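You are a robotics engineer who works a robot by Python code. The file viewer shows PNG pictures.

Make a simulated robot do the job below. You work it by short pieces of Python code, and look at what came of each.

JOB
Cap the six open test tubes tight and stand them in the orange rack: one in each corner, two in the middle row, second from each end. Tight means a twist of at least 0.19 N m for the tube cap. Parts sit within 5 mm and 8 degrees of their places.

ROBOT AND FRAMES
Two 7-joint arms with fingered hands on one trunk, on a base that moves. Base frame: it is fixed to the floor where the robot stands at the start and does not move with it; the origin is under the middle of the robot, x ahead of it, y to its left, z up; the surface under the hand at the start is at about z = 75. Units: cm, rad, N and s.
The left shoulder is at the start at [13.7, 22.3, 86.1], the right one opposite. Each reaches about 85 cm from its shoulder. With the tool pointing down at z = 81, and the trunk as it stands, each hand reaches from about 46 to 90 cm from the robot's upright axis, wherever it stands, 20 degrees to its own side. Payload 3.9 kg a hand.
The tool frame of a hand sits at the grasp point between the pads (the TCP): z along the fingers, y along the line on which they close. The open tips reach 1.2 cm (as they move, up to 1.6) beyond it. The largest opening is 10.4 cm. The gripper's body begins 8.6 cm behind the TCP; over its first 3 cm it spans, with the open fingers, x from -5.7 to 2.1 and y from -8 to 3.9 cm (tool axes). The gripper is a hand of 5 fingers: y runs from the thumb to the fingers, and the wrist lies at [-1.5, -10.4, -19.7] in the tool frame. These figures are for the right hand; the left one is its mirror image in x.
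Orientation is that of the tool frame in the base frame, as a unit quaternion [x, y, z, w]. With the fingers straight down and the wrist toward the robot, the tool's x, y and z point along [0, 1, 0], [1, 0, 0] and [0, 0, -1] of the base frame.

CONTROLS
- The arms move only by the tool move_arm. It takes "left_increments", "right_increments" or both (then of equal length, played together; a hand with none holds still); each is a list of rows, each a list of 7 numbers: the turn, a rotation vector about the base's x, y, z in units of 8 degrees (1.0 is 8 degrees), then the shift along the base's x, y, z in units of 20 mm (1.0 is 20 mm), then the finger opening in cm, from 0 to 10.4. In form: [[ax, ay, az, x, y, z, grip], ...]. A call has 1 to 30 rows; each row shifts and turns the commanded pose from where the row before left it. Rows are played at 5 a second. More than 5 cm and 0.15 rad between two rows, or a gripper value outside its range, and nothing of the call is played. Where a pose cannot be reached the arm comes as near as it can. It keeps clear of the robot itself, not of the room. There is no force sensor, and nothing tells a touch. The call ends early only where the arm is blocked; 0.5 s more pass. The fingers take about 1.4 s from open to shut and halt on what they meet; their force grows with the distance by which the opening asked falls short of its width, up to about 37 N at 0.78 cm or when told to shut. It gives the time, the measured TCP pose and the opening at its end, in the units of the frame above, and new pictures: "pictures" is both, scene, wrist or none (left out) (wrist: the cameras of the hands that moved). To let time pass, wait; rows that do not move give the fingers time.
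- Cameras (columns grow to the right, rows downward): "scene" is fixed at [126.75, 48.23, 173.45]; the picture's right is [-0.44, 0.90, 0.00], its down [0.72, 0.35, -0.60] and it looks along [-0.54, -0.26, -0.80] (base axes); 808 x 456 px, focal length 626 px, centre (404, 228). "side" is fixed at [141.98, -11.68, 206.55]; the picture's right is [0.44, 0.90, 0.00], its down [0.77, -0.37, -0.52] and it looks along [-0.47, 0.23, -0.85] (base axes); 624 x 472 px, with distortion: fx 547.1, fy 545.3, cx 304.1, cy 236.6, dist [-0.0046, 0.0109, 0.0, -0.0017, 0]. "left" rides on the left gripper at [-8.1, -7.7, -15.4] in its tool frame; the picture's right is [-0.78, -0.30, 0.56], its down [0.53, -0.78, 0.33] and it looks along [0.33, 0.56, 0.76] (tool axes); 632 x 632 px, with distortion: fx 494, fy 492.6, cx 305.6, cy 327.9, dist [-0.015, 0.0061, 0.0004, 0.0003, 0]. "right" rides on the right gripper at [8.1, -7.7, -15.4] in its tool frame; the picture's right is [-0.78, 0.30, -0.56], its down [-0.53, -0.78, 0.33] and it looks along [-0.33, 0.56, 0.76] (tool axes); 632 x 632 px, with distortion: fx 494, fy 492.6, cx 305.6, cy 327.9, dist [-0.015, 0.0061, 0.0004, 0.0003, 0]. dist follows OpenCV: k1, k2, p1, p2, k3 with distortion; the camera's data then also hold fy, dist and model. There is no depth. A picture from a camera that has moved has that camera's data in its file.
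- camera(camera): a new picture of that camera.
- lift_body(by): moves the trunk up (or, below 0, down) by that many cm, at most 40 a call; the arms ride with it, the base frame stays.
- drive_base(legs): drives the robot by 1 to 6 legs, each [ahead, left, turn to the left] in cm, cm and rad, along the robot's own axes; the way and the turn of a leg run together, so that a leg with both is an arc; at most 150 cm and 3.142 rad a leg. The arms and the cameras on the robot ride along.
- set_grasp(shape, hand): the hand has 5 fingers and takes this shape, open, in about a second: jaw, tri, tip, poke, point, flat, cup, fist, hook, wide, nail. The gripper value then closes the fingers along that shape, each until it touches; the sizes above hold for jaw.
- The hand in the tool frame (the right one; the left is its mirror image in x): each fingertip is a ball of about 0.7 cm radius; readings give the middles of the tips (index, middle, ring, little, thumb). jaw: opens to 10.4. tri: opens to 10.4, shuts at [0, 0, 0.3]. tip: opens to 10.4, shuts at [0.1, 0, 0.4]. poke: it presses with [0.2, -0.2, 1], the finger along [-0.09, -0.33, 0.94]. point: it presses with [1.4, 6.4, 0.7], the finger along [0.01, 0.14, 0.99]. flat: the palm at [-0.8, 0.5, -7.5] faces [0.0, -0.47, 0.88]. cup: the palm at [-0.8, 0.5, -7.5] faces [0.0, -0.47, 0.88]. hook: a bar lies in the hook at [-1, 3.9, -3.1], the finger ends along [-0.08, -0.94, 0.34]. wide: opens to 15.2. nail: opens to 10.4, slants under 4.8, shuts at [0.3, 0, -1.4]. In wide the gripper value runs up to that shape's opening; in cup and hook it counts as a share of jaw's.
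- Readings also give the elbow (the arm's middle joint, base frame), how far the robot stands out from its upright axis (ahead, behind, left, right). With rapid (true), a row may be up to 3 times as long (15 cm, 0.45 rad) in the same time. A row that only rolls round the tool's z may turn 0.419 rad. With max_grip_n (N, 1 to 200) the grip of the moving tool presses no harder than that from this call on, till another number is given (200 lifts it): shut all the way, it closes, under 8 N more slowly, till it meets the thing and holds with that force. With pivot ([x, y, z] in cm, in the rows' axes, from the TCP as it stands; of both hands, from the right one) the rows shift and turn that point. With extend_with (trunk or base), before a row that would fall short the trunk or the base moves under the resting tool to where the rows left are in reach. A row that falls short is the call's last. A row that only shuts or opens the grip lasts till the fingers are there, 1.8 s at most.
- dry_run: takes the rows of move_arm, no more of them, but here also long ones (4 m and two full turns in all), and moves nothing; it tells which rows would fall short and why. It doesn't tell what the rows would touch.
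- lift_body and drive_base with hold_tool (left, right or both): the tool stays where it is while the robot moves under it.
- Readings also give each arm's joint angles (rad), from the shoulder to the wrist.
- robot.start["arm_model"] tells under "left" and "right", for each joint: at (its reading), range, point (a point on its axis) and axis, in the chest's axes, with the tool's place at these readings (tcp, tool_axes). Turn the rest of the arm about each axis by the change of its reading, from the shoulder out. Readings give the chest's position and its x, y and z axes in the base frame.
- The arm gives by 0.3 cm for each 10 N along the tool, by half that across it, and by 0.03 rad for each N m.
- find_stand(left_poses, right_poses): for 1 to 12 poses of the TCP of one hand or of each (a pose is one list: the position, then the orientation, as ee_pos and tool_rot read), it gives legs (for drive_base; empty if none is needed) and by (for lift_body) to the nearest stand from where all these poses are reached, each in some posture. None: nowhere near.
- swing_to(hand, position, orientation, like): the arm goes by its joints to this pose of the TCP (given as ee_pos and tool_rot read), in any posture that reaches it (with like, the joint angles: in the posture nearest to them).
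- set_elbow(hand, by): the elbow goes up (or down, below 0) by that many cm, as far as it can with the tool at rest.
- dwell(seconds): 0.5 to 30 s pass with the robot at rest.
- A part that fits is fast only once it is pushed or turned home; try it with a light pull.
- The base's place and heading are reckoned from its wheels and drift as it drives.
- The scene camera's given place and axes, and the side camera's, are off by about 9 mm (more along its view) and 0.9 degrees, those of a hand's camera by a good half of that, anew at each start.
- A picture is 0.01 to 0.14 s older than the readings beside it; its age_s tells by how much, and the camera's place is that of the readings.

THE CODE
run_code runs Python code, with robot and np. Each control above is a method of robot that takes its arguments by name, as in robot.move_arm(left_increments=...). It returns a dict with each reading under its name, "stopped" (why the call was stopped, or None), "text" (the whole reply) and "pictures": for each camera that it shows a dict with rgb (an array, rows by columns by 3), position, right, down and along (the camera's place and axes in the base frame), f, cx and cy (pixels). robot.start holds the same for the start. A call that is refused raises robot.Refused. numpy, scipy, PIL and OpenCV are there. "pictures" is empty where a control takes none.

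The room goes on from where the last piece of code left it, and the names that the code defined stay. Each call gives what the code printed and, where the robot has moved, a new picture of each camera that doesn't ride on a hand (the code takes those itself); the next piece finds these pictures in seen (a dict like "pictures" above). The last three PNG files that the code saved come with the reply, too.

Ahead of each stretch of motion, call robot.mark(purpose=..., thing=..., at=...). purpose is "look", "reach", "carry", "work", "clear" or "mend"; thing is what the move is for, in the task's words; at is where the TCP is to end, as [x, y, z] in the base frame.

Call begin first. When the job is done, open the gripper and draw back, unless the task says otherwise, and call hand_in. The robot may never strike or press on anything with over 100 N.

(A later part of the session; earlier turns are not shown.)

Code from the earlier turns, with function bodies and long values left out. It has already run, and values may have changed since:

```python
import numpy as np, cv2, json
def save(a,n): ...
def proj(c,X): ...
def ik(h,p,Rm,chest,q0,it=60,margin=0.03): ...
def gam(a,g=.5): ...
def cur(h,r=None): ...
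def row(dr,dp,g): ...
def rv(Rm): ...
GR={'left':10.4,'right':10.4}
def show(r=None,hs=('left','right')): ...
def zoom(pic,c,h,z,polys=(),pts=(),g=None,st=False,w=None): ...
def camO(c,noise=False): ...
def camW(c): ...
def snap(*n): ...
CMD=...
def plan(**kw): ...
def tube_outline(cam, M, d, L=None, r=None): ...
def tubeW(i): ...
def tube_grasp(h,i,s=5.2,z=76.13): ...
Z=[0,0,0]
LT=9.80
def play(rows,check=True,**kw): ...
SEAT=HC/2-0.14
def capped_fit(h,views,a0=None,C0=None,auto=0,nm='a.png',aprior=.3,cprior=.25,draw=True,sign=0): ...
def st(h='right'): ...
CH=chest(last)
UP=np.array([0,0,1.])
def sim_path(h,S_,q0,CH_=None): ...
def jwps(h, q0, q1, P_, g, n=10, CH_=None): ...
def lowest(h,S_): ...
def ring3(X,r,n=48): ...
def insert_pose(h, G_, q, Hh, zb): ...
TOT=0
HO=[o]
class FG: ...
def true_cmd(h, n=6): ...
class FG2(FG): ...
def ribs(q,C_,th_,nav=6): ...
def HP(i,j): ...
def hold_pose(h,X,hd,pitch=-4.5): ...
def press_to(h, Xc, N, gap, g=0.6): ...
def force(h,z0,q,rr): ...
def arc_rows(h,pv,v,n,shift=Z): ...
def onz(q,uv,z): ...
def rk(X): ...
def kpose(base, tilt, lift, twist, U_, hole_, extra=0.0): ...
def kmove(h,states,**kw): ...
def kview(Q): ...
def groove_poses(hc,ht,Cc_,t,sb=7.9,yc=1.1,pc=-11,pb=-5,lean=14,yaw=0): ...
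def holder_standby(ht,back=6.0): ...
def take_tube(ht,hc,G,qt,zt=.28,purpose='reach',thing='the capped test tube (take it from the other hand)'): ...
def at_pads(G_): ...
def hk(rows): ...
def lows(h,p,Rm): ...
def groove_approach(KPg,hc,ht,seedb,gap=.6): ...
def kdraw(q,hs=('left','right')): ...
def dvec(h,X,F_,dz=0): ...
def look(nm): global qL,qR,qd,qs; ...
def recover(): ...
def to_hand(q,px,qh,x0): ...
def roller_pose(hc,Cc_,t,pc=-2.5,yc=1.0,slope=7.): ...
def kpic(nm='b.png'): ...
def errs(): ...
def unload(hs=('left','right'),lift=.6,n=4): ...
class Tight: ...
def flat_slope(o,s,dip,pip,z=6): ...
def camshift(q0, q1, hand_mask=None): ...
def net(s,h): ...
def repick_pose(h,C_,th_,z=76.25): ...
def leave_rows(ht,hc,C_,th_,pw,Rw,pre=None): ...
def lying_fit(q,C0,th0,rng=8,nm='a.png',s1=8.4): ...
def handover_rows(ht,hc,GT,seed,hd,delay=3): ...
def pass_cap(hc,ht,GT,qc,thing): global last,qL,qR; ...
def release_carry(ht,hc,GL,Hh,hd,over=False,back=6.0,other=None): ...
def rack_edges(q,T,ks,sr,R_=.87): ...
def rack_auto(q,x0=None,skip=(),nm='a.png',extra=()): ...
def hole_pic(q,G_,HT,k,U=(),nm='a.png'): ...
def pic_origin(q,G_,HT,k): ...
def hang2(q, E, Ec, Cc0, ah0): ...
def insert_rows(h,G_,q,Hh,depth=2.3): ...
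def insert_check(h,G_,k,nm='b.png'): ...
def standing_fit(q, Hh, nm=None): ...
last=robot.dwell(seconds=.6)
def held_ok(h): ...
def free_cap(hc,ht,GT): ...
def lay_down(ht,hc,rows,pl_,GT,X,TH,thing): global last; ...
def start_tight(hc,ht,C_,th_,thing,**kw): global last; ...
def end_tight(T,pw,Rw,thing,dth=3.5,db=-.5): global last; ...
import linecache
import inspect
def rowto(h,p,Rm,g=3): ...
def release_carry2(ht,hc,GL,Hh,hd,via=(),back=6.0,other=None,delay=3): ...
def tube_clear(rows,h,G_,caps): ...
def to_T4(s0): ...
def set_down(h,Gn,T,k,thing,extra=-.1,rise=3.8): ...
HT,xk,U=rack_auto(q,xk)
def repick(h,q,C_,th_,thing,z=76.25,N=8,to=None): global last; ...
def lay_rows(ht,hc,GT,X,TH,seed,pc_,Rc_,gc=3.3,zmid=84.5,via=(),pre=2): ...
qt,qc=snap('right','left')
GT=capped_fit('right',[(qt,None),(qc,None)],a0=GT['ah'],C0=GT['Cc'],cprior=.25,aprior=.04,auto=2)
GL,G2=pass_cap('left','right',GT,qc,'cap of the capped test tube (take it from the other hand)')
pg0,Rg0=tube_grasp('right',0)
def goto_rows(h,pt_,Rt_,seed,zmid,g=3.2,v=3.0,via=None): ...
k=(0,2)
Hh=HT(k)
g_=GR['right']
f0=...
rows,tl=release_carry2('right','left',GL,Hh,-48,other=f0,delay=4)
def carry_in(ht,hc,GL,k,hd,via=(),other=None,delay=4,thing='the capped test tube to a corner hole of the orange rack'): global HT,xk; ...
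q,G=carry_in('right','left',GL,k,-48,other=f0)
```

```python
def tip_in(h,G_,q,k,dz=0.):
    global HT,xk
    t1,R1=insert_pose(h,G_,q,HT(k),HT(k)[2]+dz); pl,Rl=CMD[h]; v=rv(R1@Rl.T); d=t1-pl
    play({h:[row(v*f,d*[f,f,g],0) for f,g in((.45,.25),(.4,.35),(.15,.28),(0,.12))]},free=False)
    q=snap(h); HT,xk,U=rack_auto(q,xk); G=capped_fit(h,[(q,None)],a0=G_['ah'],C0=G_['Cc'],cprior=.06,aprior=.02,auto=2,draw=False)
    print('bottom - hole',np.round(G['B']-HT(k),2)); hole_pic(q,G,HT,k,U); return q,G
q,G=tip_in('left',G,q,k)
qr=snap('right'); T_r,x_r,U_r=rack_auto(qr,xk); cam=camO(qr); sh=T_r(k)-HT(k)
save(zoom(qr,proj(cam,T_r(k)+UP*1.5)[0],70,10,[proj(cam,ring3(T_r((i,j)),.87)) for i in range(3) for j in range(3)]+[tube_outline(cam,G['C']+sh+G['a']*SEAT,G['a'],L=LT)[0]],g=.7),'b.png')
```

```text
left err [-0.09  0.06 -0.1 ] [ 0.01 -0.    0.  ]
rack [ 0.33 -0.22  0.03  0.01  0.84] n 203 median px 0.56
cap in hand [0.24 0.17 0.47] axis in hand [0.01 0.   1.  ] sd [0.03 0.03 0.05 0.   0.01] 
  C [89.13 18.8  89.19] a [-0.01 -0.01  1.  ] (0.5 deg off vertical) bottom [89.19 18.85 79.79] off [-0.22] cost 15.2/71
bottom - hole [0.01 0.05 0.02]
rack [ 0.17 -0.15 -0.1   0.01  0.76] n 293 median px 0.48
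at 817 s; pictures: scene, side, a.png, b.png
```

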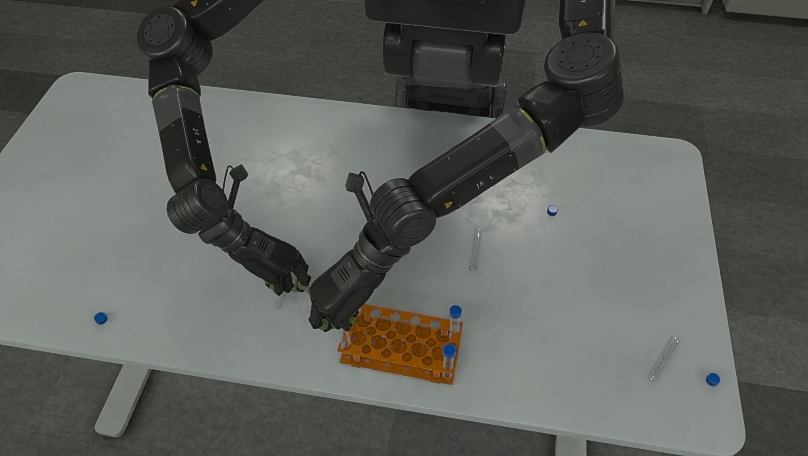

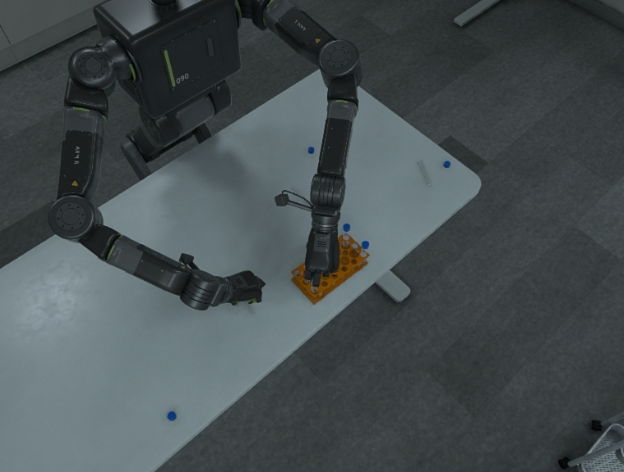

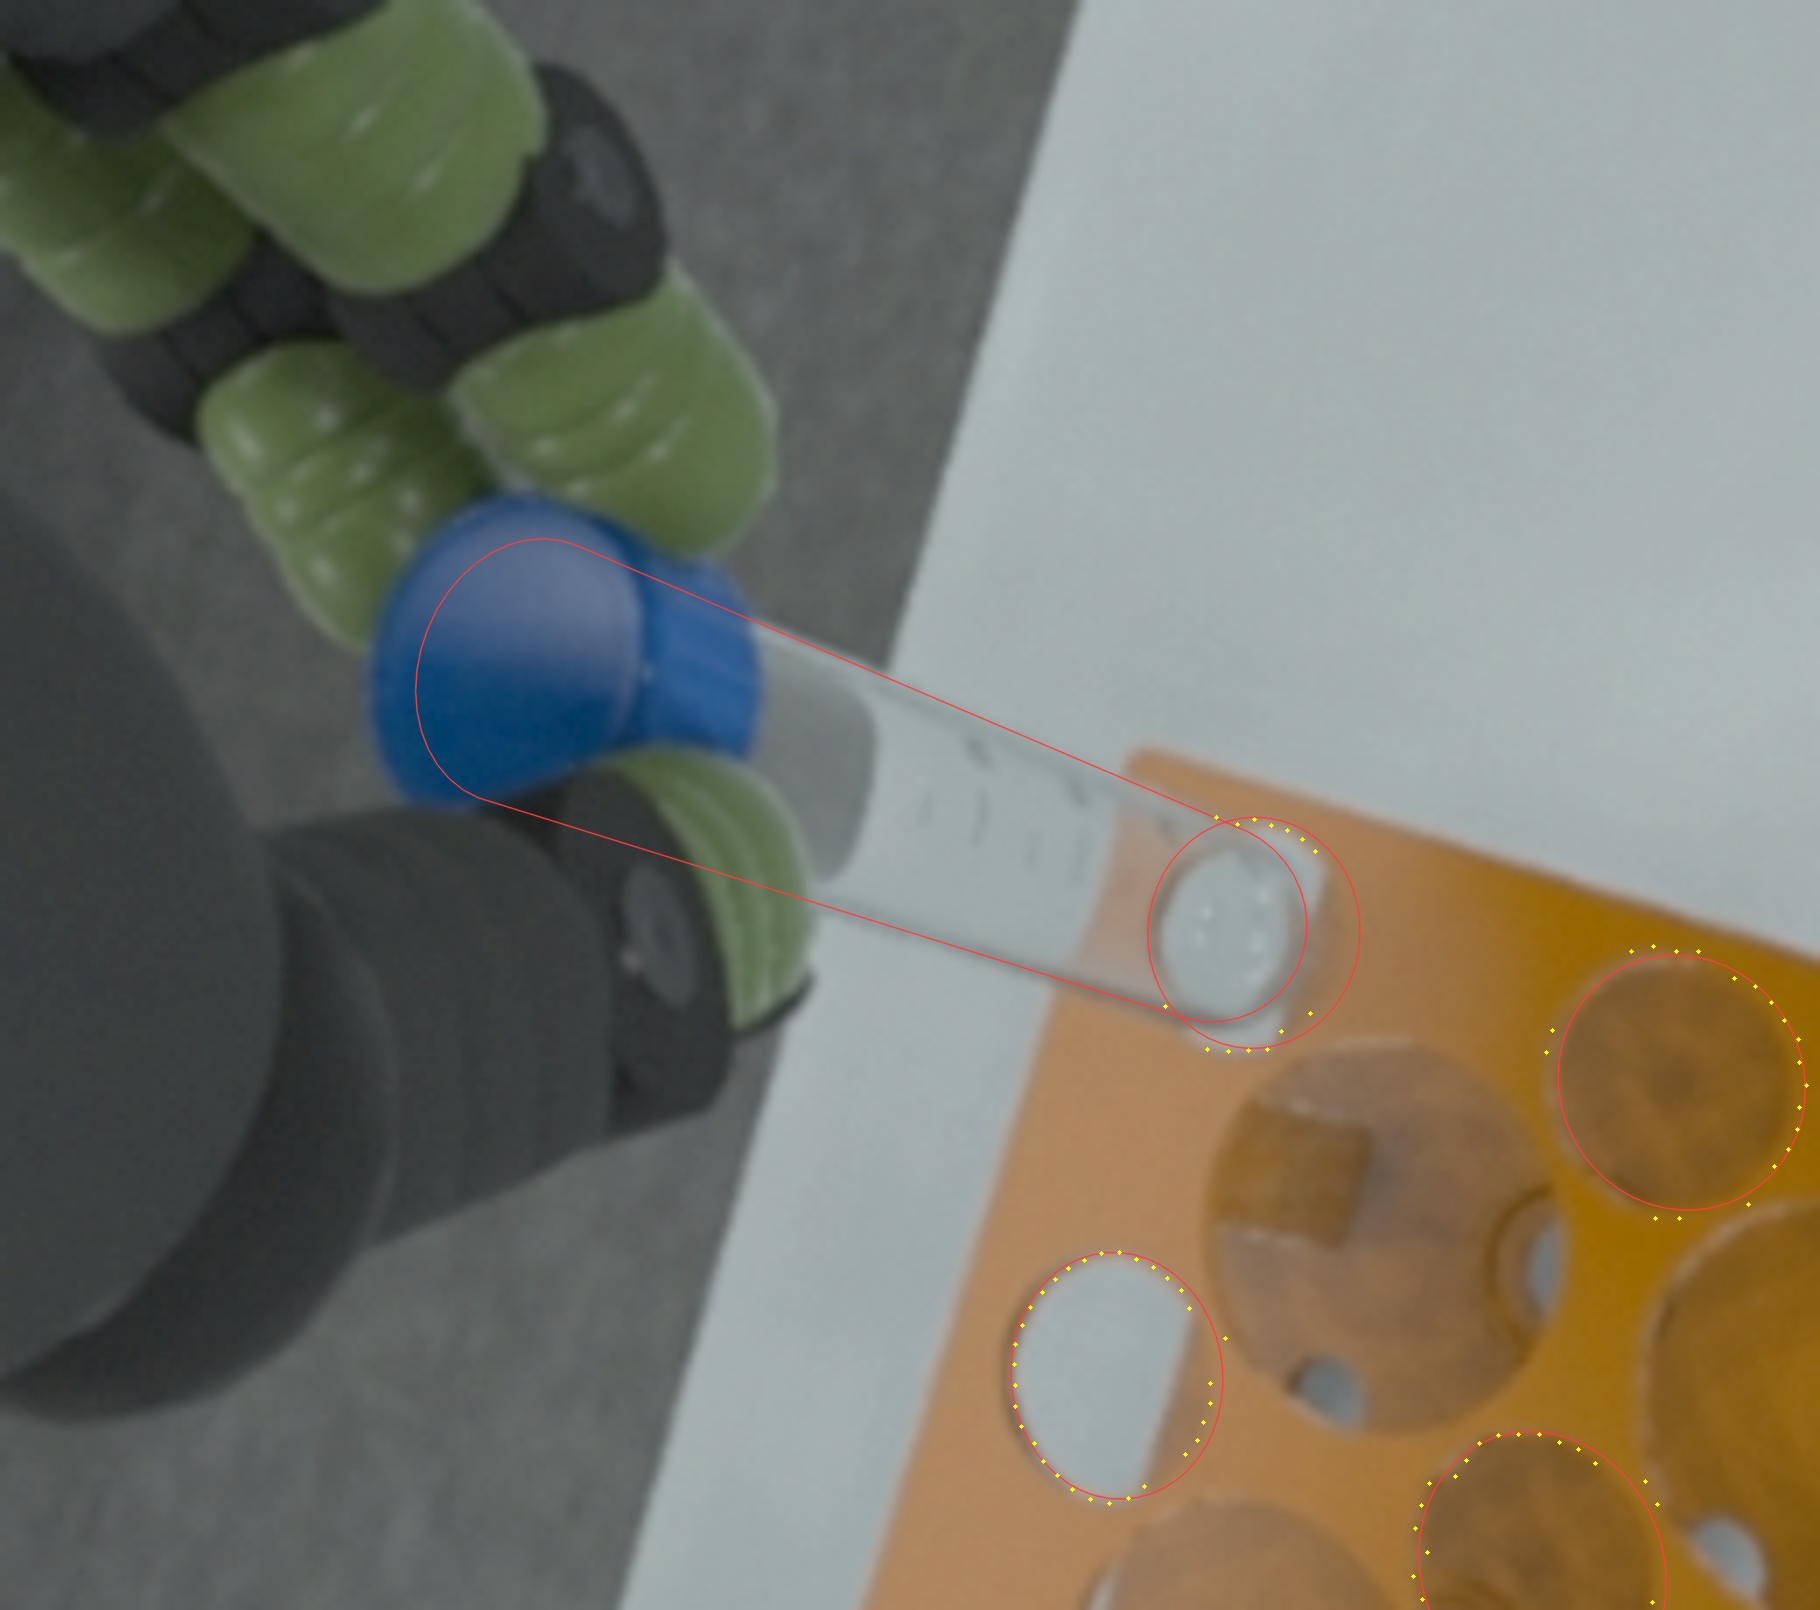

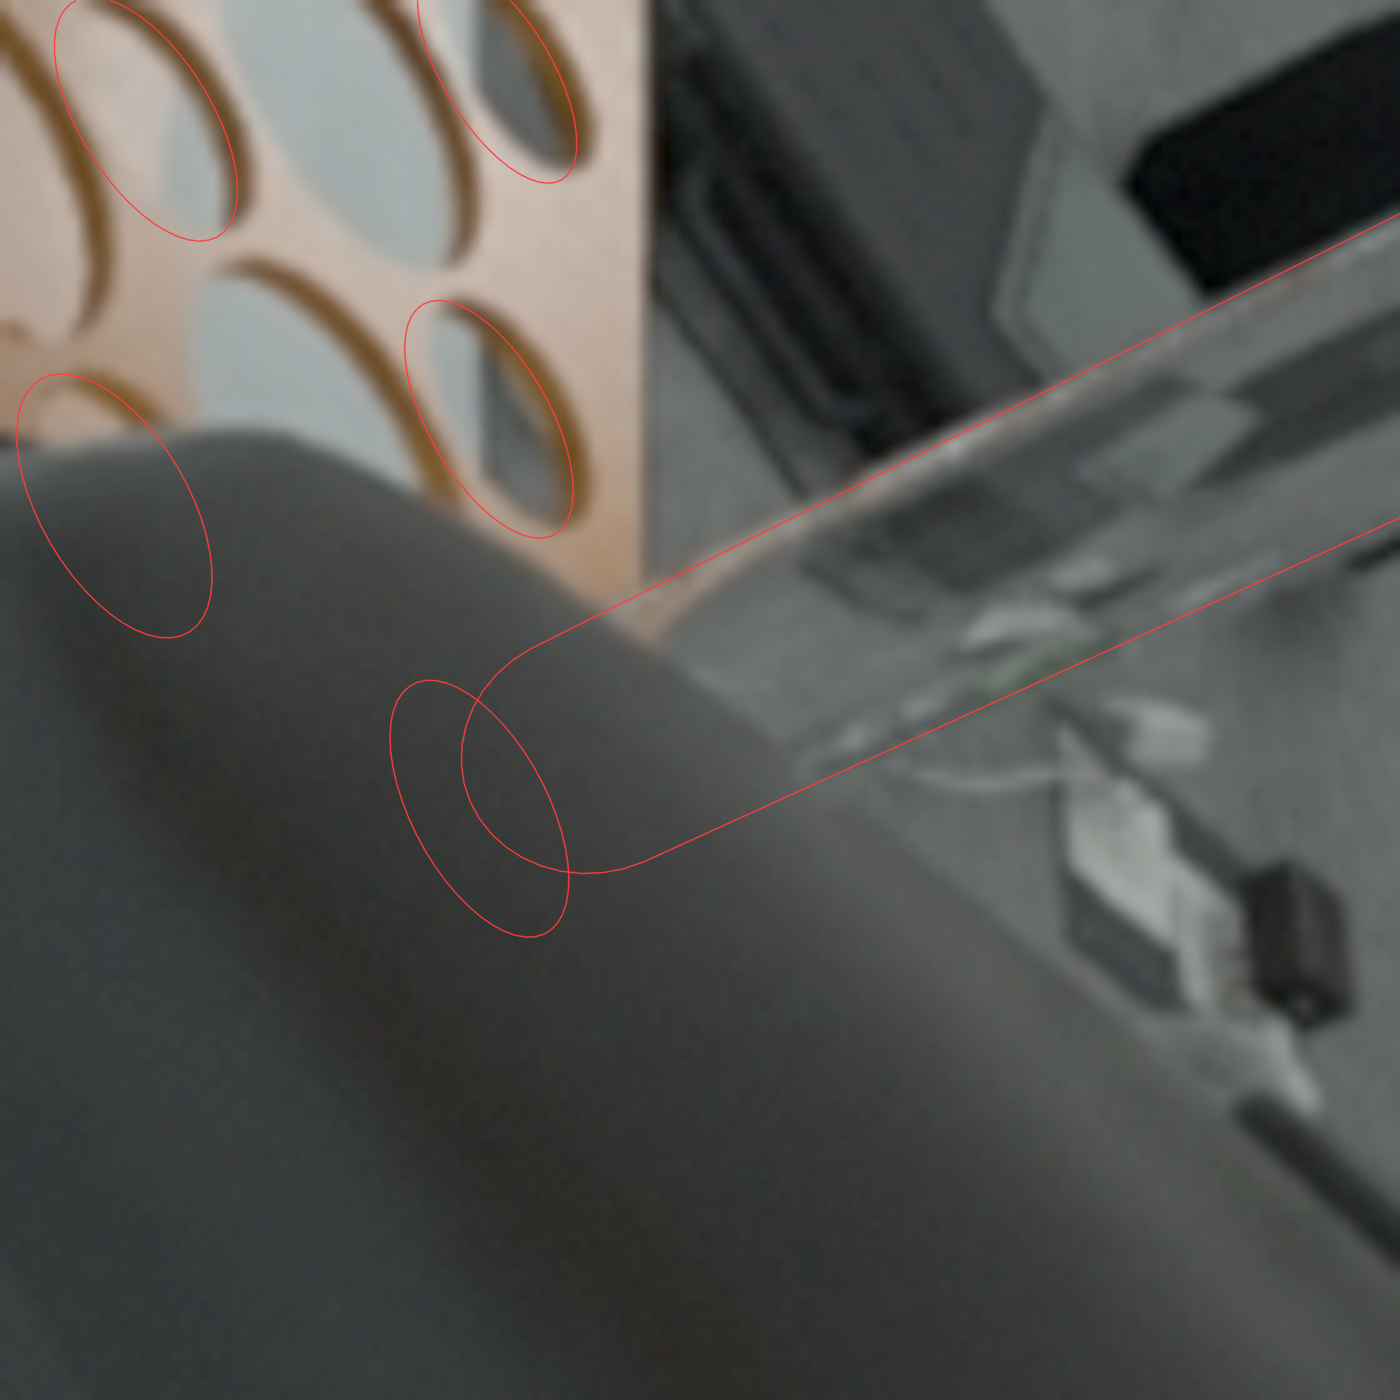

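```python
def sink_in(h,G_,k,d=1.2):
    e=(HT(k)-G_['B'])*[.8,.8,0]; dz=G_['B'][2]-HT(k)[2]+d
    play({h:[row(Z,e*g-UP*dz*f,0) for f,g in((.15,.7),(.3,.3),(.3,0),(.25,0))]},free=False); st(h)
    ez=cur(h)[0][2]-CMD[h][0][2]; q2,Gn,T2=insert_check(h,G_,k); ez=q2['tool'][0][2]-CMD[h][0][2]; print('z error %.2f'%ez); return ez<.25,Gn,T2
ok,Gn,HT2=sink_in('left',G,k)
if ok:
    set_down('left',Gn,HT2,k,'let go of the capped test tube in the rack')
    q=snap('left'); HT,xk,U=rack_auto(q,xk); S4=standing_fit(q,HT(k)); save(gam(q['rgb'],.7),'a.png')
```

```text
left err [ 0.09  0.12 -0.02] [ 0.01 -0.    0.  ]
   left w 1.03 I [-0.86, 1.1, 0.39] M [0.88, 1.42, 0.35] T [0.01, -1.31, 0.32]
rack [ 0.37 -0.18  0.    0.01  0.83] n 214 median px 0.52
axis at the plate - hole [0.03 0.05 0.  ] axis [-0.01 -0.    1.  ] bottom above floor 3.10
z error 0.04
   left err [-0.03 -0.06  0.17] [0.01 0.   0.  ]
   left w 1.03 I [-0.86, 1.1, 0.39] M [0.88, 1.42, 0.35] T [0.01, -1.31, 0.32]
   left err [-0.03 -0.07  0.14] [0.01 0.   0.  ]
   left err [0.1  0.07 0.02] [0.01 0.   0.  ]
rack [ 0.36 -0.21  0.05  0.01  0.83] n 210 median px 0.51
cap [89.29 18.86 85.  ] tilt 0.6 cap - hole [0.05 0.02 5.21] cost 0.9/65
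at 822 s; pictures: scene, side, b.png, a.png
```

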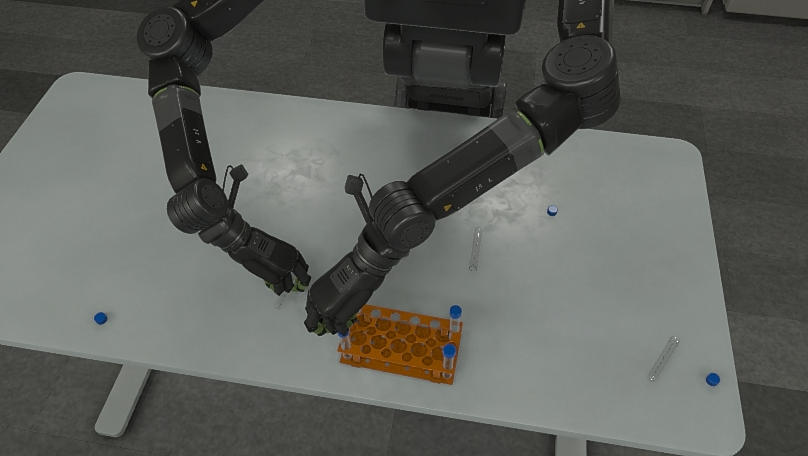

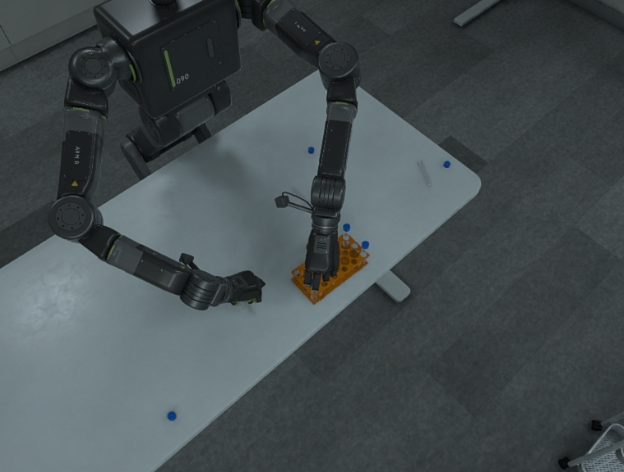

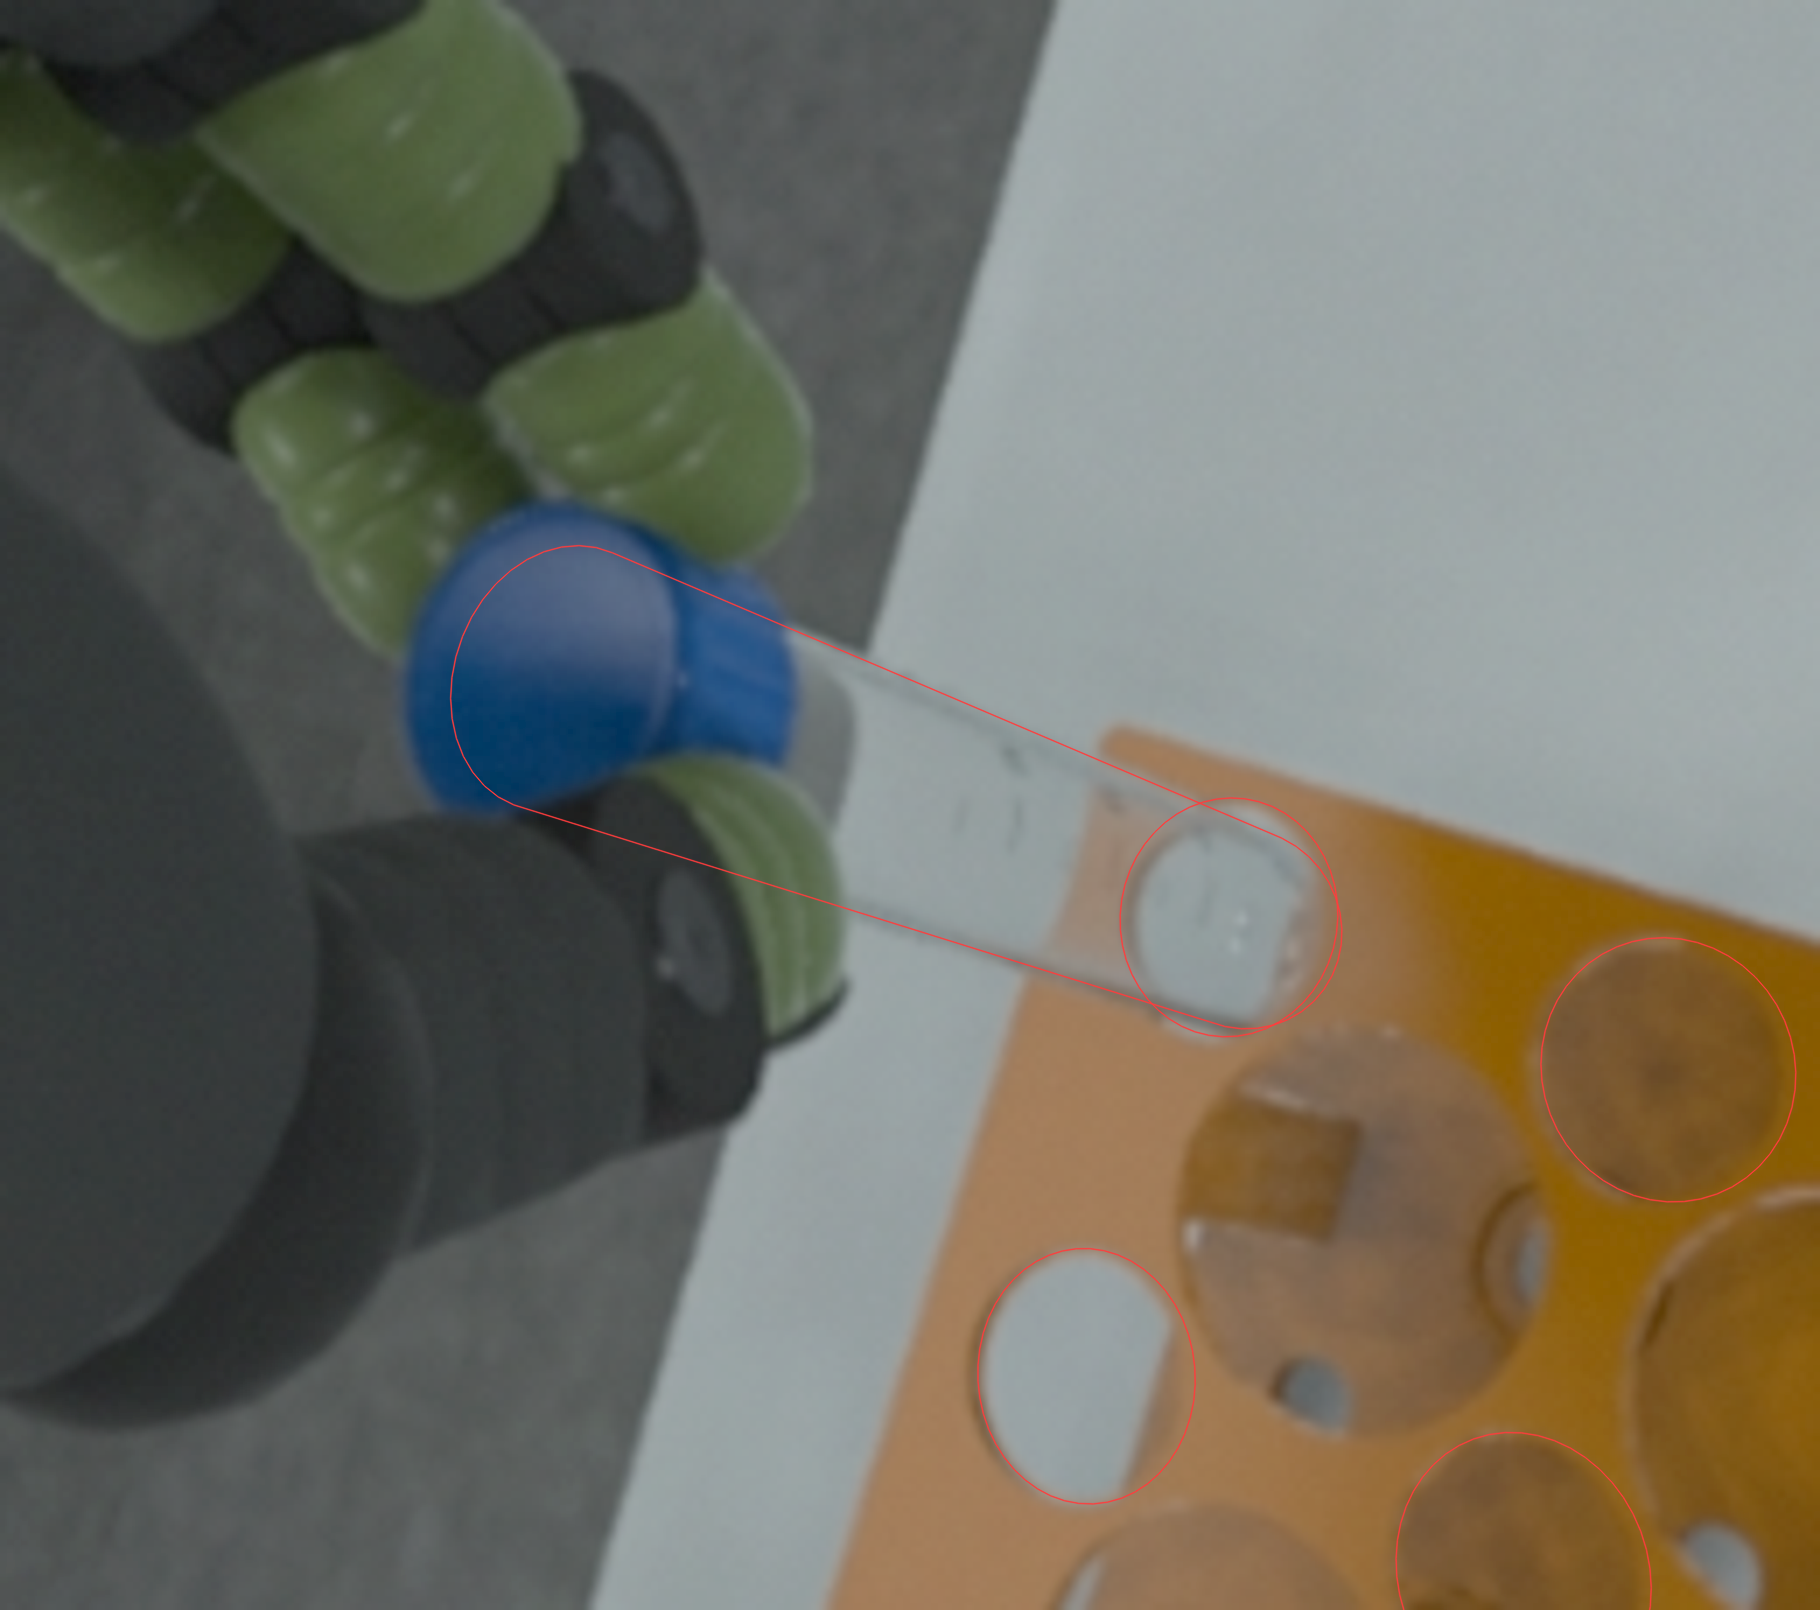

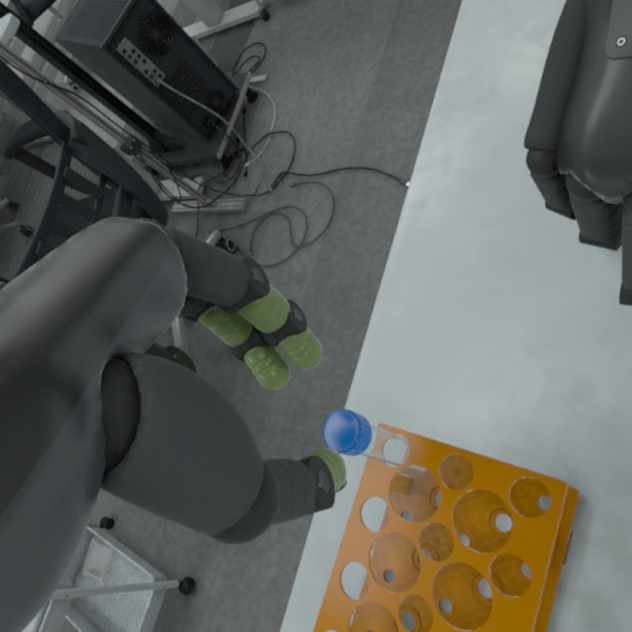

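```python
def body(i,mx=1500):
    L=linecache.getlines('code%d'%i); o=[]; ind=False
    for l in L:
        if l.startswith(('def ','class ')): ind=True; o.append('<'+l.split('(')[0]+'>\n'); continue
        if ind and l.startswith((' ','\t')): continue
        ind=False; o.append(l)
    return ''.join(o)[:mx]
for i in range(259,300):
    b=body(i,900)
    if 'play(' in b or 'screw_step' in b or 'pair2' in b or 'pinch_lift' in b or 'refit' in b: print('###',i,'\n',b)
```

```text
cap','zoom','cc','pinch_lift','tube_seen','refit_tube','tube_grasp']:
    try: print(src(n))
    except Exception as e: print(n,e)

### 271 
 W=jwps('left',q0,[-.16,.44,-.52,1.81,2.42,-.26,-.58],[pl,p1,(p1+Wp)/2+[0,0,1.5],Wp],0,n=12); wp=[w[:3] for w in W[:-1]]+[(Wp,Rh,0)]
rows,S=plan(left=wp,w=.125)
print(np.round([p+Rm@[-5.2,0,.4] for p,Rm in traj('left',rows)][-7:],1).tolist())
robot.mark(purpose='carry',thing='third test tube, upright under its cap',at=[float(v) for v in Wp])
play(rows); show()
qL,qR=snap('left','right')
o=held_fit(qL,z0=.45,y0=-.28); print(o['z'],o['sl'],o['M'])
save(np.hstack([gam(qL['rgb'],.7),gam(qR['rgb'],.7),o['im'][:632]]),'b.png')

### 274 
 L_=lambda p:cc((315,275),7,p); R_=lambda p:cc((165,385),10,p)
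Et=[L_(p) for p in[(200,728),(370,628),(560,527),(690,452),(850,716),(640,826),(420,935),(220,1040)]]
Ec=[R_(p) for p in[(440,607),(600,525),(760,445),(300,948),(480,890),(750,802)]]
Rr_=[R_(p) for p in[(779,545),(797,470),(832,422),(930,398),(1040,480),(1069,570),(1052,655),(990,713),(880,715),(812,660)]]
F=pair2(qL,qR,L_((793,574)),Et,Ec,Rc_=Rr_,M0=o['M'],d0=o['d'],dprior=.1,Cc0=(-.05,.15,.68),cprior=.2)

### 275 
 F['a']=(F['a']+-qR['tool'][1][:,2])/2; F['a']/=np.linalg.norm(F['a'])
tp,tR=cap_target('right',F,0.35); print(tp,tR[:,2])
robot.mark(purpose='carry',thing='third cap onto the tube',at=[float(v) for v in tp])
rows,S=plan(v=.8,right=[(tp,tR,0)]); play(rows,free=False)
qL0,qR0=qL,qR
qL,qR=snap('left','right'); st('left'); st('right')
save(zoom(qL,(420,360),60,8,g=.7,w=110),'a.png')
save(enh(qR,(270,430),50,10,w=80,gain=2.0),'b.png')

### 276 
 L2_=lambda p:cc((310,300),8,p); R2_=lambda p:cc((190,380),10,p)
Ec=[R2_(p) for p in[(410,462),(600,383),(780,305),(200,842),(420,778),(680,685)]]
Bt=list(blue_pts(qL,qR['tool'][0]+qR['tool'][1]@F['Cc'],55))+[L2_(p) for p in[(1170,605),(1240,570),(1310,535),(1345,490),(1310,400),(1270,335)]]
F1=pair2(qL,qR,L_((793,574)),Et,Ec,M0=F['M'],d0=F['d'],dprior=.015,Cc0=F['Cc'],cprior=.1,Bt=Bt,aprior=.03)

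### 277 
 F=F1
t1,R1=cap_target('right',F,0.1,False); t2,R2=cap_target('right',F,-0.76,False); p,Rm=CMD['right']
play({'right':[row(Z,t1-p,0)]+[row(Z,(t2-t1)/3,0)]*3},free=False)
q0L=qL; qL,qR=snap('left','right'); st('left'); st('right')
print(cam_motion(q0L,qL),cap_in_holder(qL,F))
o0=held_fit(q0L,z0=.45,sl=.1,y0=-.28); o=held_fit(qL,z0=.45,sl=.1,y0=-.28); print(o0['z'],o0['sl'],o['z'],o['sl'])
save(np.hstack([zoom(qL,(390,375),75,6,tube_outline(camO(qL),qL['tool'][0]+qL['tool'][1]@F['Mt'],qL['tool'][1]@F['dt']),g=.7,w=90),enh(qR,(280,420),75,6,gain=2.2)]),'b.png')

### 279 
 robot.mark(purpose='mend',thing='third cap: caught on the rim, lift and centre it',at=[float(v) for v in CMD['right'][0]+[0,-.05,.9]])
play({'right':[row(Z,F['d']*.45,0),row(Z,F['d']*.45+[0,-.05,0],0)]},free=False)
qL,qR=snap('left','right'); st('left'); st('right'); print(qR['tool'][0],CMD['right'][0])
save(zoom(qL,(420,360),60,8,g=.7,w=110),'a.png')
save(enh(qR,(270,430),50,10,w=80,gain=2.0),'b.png')

### 280 
 Ec=[R2_(p) for p in[(410,478),(600,395),(780,312),(200,872),(420,803),(680,700)]]
Et=[L2_(p) for p in[(260,628),(450,520),(640,418),(770,345),(995,618),(760,738),(520,848),(300,955)]]
Bt=list(blue_pts(qL,qR['tool'][0]+qR['tool'][1]@F['Cc'],55))+[L2_(p) for p in[(1095,597),(1170,556),(1240,518),(1272,478),(1238,385),(1198,310)]]
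F2=pair2(qL,qR,L_((793,574)),Et,Ec,M0=F['M'],d0=F['d'],dprior=.015,Cc0=F['Cc'],cprior=.1,Bt=Bt,aprior=.04)

### 281 
 play({'right':[row(Z,np.array([-.13,-.13,.14]),0)]},free=False)
qL,qR=snap('left','right'); print(qR['tool'][0],CMD['right'][0])
save(zoom(qL,(420,360),60,8,g=.7,w=110),'a.png')
save(enh(qR,(270,430),50,10,w=80,gain=2.0),'b.png')

### 282 
 robot.mark(purpose='carry',thing='third cap onto the tube',at=[float(v) for v in CMD['right'][0]-F['d']])
play({'right':[row(Z,-F['d']*.22+[.02,.02,0],0)]},free=False)
qL,qR=snap('left','right'); print(qR['tool'][0],CMD['right'][0])
save(zoom(qL,(420,360),60,8,g=.7,w=110),'a.png')
save(enh(qR,(270,430),50,10,w=80,gain=2.0),'b.png')

### 283 
 Ec=[R2_(p) for p in[(430,460),(600,388),(780,308),(200,843),(420,780),(680,688)]]
Et=[L2_(p) for p in[(260,626),(460,514),(640,418),(820,322),(1005,612),(760,735),(520,845),(300,953)]]
Bt=list(blue_pts(qL,qR['tool'][0]+qR['tool'][1]@F['Cc'],55))+[L2_(p) for p in[(1150,622),(1220,586),(1300,543),(1329,500),(1293,410),(1255,338)]]
F2=pair2(qL,qR,L_((793,574))+[-.3,-.9],Et,Ec,M0=F['M'],d0=F['d'],dprior=.015,Cc0=F['Cc'],cprior=.1,Bt=Bt,aprior=.04)

### 284 
 F=F2; q0L=qL
play({'right':[row(Z,-F['d']*.17,0)]*3},free=False)
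qL,qR=snap('left','right'); print(qR['tool'][0],CMD['right'][0],cam_motion(q0L,qL))
save(zoom(qL,(420,360),60,8,g=.7,w=110),'a.png')

### 285 
 play({'right':[row(Z,-F['d']*.19,0)]*2},free=False)
qL,qR=snap('left','right'); print(qR['tool'][0],CMD['right'][0],cam_motion(q0L,qL)); st('left'); st('right')
save(zoom(qL,(420,360),60,8,g=.7,w=110),'a.png')
F['Cc']=np.array([0.,.06,.62])
for dc in(335,350,365): print(dc,dry(screw2('right','left',F,dc,0,.27))[:200])

### 286 
 robot.mark(purpose='work',thing='screw the third cap on',at=[float(v) for v in CMD['right'][0]])
_hf=held_fit
<def held_fit>
Y0={'left':-.25,'right':-.13}
TOT=0; QH=[qL]; HO=[held_fit(qL,z0=.45,sl=.1)]; print(HO[0]['z'],HO[0]['sl'])
screw_step('right','left',75)
if abs(HO[-1]['z']-HO[0]['z'])<.2: screw_step('right','left',75)
save(np.hstack([zoom(q,(375,385),70,4,tube_outline(camO(q),o['M'],o['d'],r=.78)[:1],g=.7,w=82) for q,o in zip(QH,HO)]),'a.png')

### 287 
 screw_step('right','left',90)
if abs(HO[-1]['z']-HO[0]['z'])<.2: screw_step('right','left',80)
save(np.hstack([zoom(q,(375,385),70,4,tube_outline(camO(q),o['M'],o['d'],r=.78)[:1],g=.7,w=82) for q,o in list(zip(QH,HO))[-3:]]),'a.png')
save(strips(),'b.png')

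### 291 
 robot.mark(purpose='mend',thing='third tube slid out of the pinch: grip it anew, deeper',at=[float(v) for v in CMD['left'][0]+CMD['left'][1][:,2]*1.0])
play({'left':[row(Z,Z,3.0)]},free=False)
qL,qR=snap('left','right'); st('left'); st('right')
save(np.hstack([zoom(qL,(350,420),100,4,g=.7,w=120),enh(qR,(260,440),100,4,w=120,gain=2.2)]),'a.png')

### 295 
 pr,Rr=CMD['right']; piv=pr+Rr@Hf['Cc']; dR=align(Hf['a'],UP*1.); v=rv(dR)
sp=np.array([.2,.5,.8,1,1,1,1,1,.8,.5,.2]); sp/=sp.sum(); A=[]; p_=pr
for s_ in sp:
    p2=piv+ex(v*s_)@(p_-piv); A.append(row(v*s_,p2-p_,0)); p_=p2
dl=Rl@np.array([0,-.4,-1.7]); B=[row(Z,dl*f,3.0) for f in(.2,.35,.3,.15)]
rows=pad({'right':A,'left':B},{'right':2}); print(dry(rows))
play(rows,free=False)
qL,qR=snap('left','right'); st('left'); st('right')
save(zoom(qL,(340,420),110,5,g=.7,w=160),'a.png')
save(enh(qR,(225,430),60,7,w=130,gain=2.2),'b.png')

### 296 
 L_=lambda p:cc((180,310),5,p)
Ec=[R_(p) for p in[(1120,237),(700,312),(400,366),(240,395),(170,440),(137,515),(170,588),(250,617),(550,576),(850,530),(1280,470)]]
Et=[L_(p) for p in[(420,708),(600,603),(800,483),(1000,362),(1100,300),(810,690),(1000,585),(1180,485)]]
Bt=[L_(p) for p in[(1112,270),(1150,238),(1188,213),(1117,312),(1145,360),(1175,403),(1315,268),(1340,318)]]
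Hf=hang_fit(qR,qL,Ec,Et,Hf['Cc'],Bt,gap0=-.8,cprior=.1)
pl,Rl=CMD['left']; Mcmd=pl+Rl@Hf['Mt']; ac=Rl@Hf['dt']
Rg=align(-Rl[:,0],ac)@Rl; pg=Mcmd-ac*5.05-Rg@np.array([0,-.12,.15]); print(Rl.T@(pg-pl),np.degrees(rv(Rg@Rl.T)))
rows,S=plan(v=.8,w=.08,smooth=1,left=[(pg,Rg,3.0)])
TIP=np.array([[-.96,2.1,.38],[.86,2.2,.39],[-.09,-2.32,.26]])
cl=[min(seg_d(p+R_2@t,Mcmd,ac) for t in TIP)-1.48 for p,R_2 in traj('left',rows)]; print(np.round(cl,2))
if min(cl)>.3:
    play(rows,free=False); qL,qR=snap('left','right')
    o=held_
### 299 
 pl,Rl=CMD['left']
play({'left':[row(Z,Rl@np.array([0,-.14,-.24]),2.3)]},free=False)
play({'left':[row(Z,Z,0)]},free=False,max_grip_n=7); last=robot.dwell(seconds=.6); st('left'); st('right')
qL,qR=snap('left','right'); o=held_fit(qL,z0=.25); print(o['z'],o['sl'])
save(np.hstack([zoom(qL,(360,400),80,5,tube_outline(camO(qL),o['M'],o['d'],r=.78)[:1],g=.7,w=100),zoom(qR,(215,430),80,5,w=100,g=.7)]),'b.png')
at 822 s; pictures: none, as the robot has not moved
```

```python
for i in list(range(260,271))+[273,288,289,290]:
    b=body(i,1100)
    print('###',i,'\n',b)
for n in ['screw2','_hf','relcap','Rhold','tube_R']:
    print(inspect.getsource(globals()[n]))
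```

```text
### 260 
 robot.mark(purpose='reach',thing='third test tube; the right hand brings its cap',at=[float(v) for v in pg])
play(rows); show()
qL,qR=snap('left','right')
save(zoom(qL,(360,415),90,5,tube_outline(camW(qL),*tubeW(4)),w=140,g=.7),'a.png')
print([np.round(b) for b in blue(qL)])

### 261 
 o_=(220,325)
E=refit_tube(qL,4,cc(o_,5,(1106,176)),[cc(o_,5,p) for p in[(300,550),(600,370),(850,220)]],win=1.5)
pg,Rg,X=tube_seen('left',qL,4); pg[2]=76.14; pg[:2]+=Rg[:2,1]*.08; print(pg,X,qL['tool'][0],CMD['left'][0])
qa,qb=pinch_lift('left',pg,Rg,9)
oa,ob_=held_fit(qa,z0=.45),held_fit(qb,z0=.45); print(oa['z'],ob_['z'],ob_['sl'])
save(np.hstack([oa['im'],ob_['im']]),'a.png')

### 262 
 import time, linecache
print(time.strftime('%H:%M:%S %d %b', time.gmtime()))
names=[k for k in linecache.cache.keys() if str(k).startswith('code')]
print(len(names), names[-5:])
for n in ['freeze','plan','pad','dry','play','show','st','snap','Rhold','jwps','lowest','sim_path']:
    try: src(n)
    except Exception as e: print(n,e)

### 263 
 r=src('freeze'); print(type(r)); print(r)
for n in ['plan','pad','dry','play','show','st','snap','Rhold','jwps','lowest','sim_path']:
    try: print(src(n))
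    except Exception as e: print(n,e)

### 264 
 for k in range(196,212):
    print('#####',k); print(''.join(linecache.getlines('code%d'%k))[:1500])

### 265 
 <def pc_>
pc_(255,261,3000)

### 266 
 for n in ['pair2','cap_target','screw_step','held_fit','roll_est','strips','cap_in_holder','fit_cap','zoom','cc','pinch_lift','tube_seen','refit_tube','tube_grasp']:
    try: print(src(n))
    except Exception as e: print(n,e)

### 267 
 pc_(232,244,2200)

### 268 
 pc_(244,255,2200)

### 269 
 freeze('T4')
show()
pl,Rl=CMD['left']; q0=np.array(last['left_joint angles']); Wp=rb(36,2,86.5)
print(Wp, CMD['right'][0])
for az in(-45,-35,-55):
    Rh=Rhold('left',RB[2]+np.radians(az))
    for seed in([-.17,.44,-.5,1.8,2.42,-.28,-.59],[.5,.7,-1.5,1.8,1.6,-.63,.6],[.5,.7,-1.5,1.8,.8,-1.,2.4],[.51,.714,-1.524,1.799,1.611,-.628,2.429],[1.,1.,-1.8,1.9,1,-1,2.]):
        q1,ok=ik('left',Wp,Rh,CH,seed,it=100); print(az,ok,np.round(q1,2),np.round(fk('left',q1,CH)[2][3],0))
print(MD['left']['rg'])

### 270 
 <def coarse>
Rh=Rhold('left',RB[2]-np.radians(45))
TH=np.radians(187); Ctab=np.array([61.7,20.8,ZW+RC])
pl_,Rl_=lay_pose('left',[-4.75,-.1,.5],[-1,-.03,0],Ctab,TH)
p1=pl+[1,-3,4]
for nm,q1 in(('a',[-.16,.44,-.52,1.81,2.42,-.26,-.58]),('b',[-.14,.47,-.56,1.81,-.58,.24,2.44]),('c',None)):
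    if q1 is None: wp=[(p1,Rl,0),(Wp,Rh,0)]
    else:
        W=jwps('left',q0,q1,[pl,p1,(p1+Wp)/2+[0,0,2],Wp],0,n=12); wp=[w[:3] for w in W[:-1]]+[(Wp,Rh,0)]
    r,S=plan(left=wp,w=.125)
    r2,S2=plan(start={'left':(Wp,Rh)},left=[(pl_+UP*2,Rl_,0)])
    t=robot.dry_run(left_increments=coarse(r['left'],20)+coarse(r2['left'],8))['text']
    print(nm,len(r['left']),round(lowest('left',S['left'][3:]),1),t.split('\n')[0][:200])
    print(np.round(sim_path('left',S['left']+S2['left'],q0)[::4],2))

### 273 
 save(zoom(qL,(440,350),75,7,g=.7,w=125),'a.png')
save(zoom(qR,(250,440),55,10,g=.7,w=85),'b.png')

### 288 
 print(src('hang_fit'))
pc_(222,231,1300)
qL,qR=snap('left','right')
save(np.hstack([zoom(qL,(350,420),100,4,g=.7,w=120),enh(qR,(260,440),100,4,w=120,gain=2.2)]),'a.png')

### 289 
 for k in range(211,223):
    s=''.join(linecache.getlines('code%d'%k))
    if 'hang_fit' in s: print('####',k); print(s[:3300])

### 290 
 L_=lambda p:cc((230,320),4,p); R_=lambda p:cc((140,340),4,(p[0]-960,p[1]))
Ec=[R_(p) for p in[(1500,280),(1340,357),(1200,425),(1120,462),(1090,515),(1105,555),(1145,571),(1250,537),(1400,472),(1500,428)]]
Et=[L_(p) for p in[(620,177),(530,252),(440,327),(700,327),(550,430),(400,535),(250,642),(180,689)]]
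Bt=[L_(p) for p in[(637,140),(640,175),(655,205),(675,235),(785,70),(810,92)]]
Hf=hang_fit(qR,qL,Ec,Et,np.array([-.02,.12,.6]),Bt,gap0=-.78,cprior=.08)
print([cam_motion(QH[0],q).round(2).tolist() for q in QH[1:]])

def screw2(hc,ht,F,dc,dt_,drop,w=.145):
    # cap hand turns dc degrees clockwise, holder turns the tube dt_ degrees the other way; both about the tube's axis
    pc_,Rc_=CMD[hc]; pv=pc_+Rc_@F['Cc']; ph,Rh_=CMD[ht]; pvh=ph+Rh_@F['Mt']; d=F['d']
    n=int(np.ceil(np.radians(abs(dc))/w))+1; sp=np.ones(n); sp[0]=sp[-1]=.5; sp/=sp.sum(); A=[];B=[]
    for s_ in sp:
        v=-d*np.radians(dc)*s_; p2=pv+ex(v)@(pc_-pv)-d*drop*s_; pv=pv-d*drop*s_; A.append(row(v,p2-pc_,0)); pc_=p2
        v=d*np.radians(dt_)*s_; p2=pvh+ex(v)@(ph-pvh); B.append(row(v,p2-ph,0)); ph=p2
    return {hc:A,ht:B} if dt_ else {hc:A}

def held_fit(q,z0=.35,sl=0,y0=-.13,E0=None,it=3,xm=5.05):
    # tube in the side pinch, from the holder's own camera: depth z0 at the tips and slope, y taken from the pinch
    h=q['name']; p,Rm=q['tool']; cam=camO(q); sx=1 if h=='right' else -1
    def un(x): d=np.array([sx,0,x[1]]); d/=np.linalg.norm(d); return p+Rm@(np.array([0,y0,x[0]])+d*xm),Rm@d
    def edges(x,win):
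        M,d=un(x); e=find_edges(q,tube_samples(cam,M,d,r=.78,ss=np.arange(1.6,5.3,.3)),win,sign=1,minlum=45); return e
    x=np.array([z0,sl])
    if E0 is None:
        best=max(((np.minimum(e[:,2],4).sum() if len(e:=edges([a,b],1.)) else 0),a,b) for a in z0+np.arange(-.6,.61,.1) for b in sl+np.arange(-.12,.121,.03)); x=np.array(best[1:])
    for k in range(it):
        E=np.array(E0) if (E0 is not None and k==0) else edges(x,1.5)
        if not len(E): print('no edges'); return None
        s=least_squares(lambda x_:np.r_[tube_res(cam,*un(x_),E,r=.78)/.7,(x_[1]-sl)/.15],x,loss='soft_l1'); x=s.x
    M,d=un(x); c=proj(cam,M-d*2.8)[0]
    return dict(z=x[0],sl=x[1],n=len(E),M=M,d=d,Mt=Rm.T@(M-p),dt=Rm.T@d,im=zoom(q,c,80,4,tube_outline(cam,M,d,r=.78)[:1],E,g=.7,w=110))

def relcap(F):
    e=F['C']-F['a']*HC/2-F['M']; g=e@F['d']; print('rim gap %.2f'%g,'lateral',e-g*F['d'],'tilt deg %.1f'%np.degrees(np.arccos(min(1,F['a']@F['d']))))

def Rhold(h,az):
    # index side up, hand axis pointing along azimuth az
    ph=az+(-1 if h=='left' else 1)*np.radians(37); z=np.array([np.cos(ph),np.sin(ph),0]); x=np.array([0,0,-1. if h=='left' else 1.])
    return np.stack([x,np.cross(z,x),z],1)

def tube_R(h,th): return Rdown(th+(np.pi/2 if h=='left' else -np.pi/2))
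at 822 s; pictures: none, as the robot has not moved
```

```python
print(TOT,[(round(o['z'],2),round(o['sl'],2)) for o in HO])
for i in list(range(292,295))+[297,298]+list(range(300,312)):
    b=body(i,700)
    if 'play(' in b or 'screw_step' in b: print('###',i,'\n',b)
qR=snap('right')
save(zoom(qR,(250,415),90,5,tube_outline(camW(qR),*tubeW(0)),w=150,g=.7),'a.png')
```

```text
115 [(np.float64(0.03), np.float64(-0.01)), (np.float64(0.0), np.float64(0.01)), (np.float64(0.02), np.float64(-0.0)), (np.float64(0.02), np.float64(0.01)), (np.float64(0.05), np.float64(-0.05))]
### 301 
 robot.mark(purpose='mend',thing='third cap: grip it anew, level',at=[float(v) for v in Cn+an*.5])
play(rows,free=False); st('left'); st('right')
qL,qR=snap('left','right'); o=held_fit(qL,z0=.3); print(o['z'],o['sl'],last['right_joint angles'])
print(src('capped_fit'))
G=capped_fit('left',[(qL,None),(qR,None)],a0=[1,0,0],C0=[-4.72,-.05,.35],cprior=.3,aprior=.05,auto=2)

### 305 
 play({'right':[row(Z,Z,0)]},free=False,max_grip_n=13); last=robot.dwell(seconds=.5); st('left'); st('right')
qL,qR=snap('left','right'); o=held_fit(qL,z0=.1,sl=.03); print(o['z'],o['sl'])
G4_=capped_fit('right',[(qR,None),(qL,None)],a0=[0,0,1],C0=[-.05,.15,.56],cprior=.15,aprior=.04,auto=2)
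F=dict(F); F['d']=G4_['a']; F['Cc']=np.array([-.02,.1,.58]); F['Mt']=o['Mt']; F['dt']=o['dt']
robot.mark(purpose='work',thing='screw the third cap on',at=[float(v) for v in CMD['right'][0]])
TOT=0; QH=[qL]; HO=[o]
if -.3<o['z']<.5:
    screw_step('right','left',18,w=.1); print(roll_est(QH[0],HO[0],QH[-1],HO[-1]))
    save(strips(),'b.png')

### 306 
 screw_step('right','left',20,w=.1); save(strips(),'b.png')

### 307 
 screw_step('right','left',55,w=.12); save(strips(),'b.png')

### 308 
 screw_step('right','left',22,w=.1); save(strips(),'b.png'); print(last['right_joint angles'])
at 822 s; pictures: a.png
```

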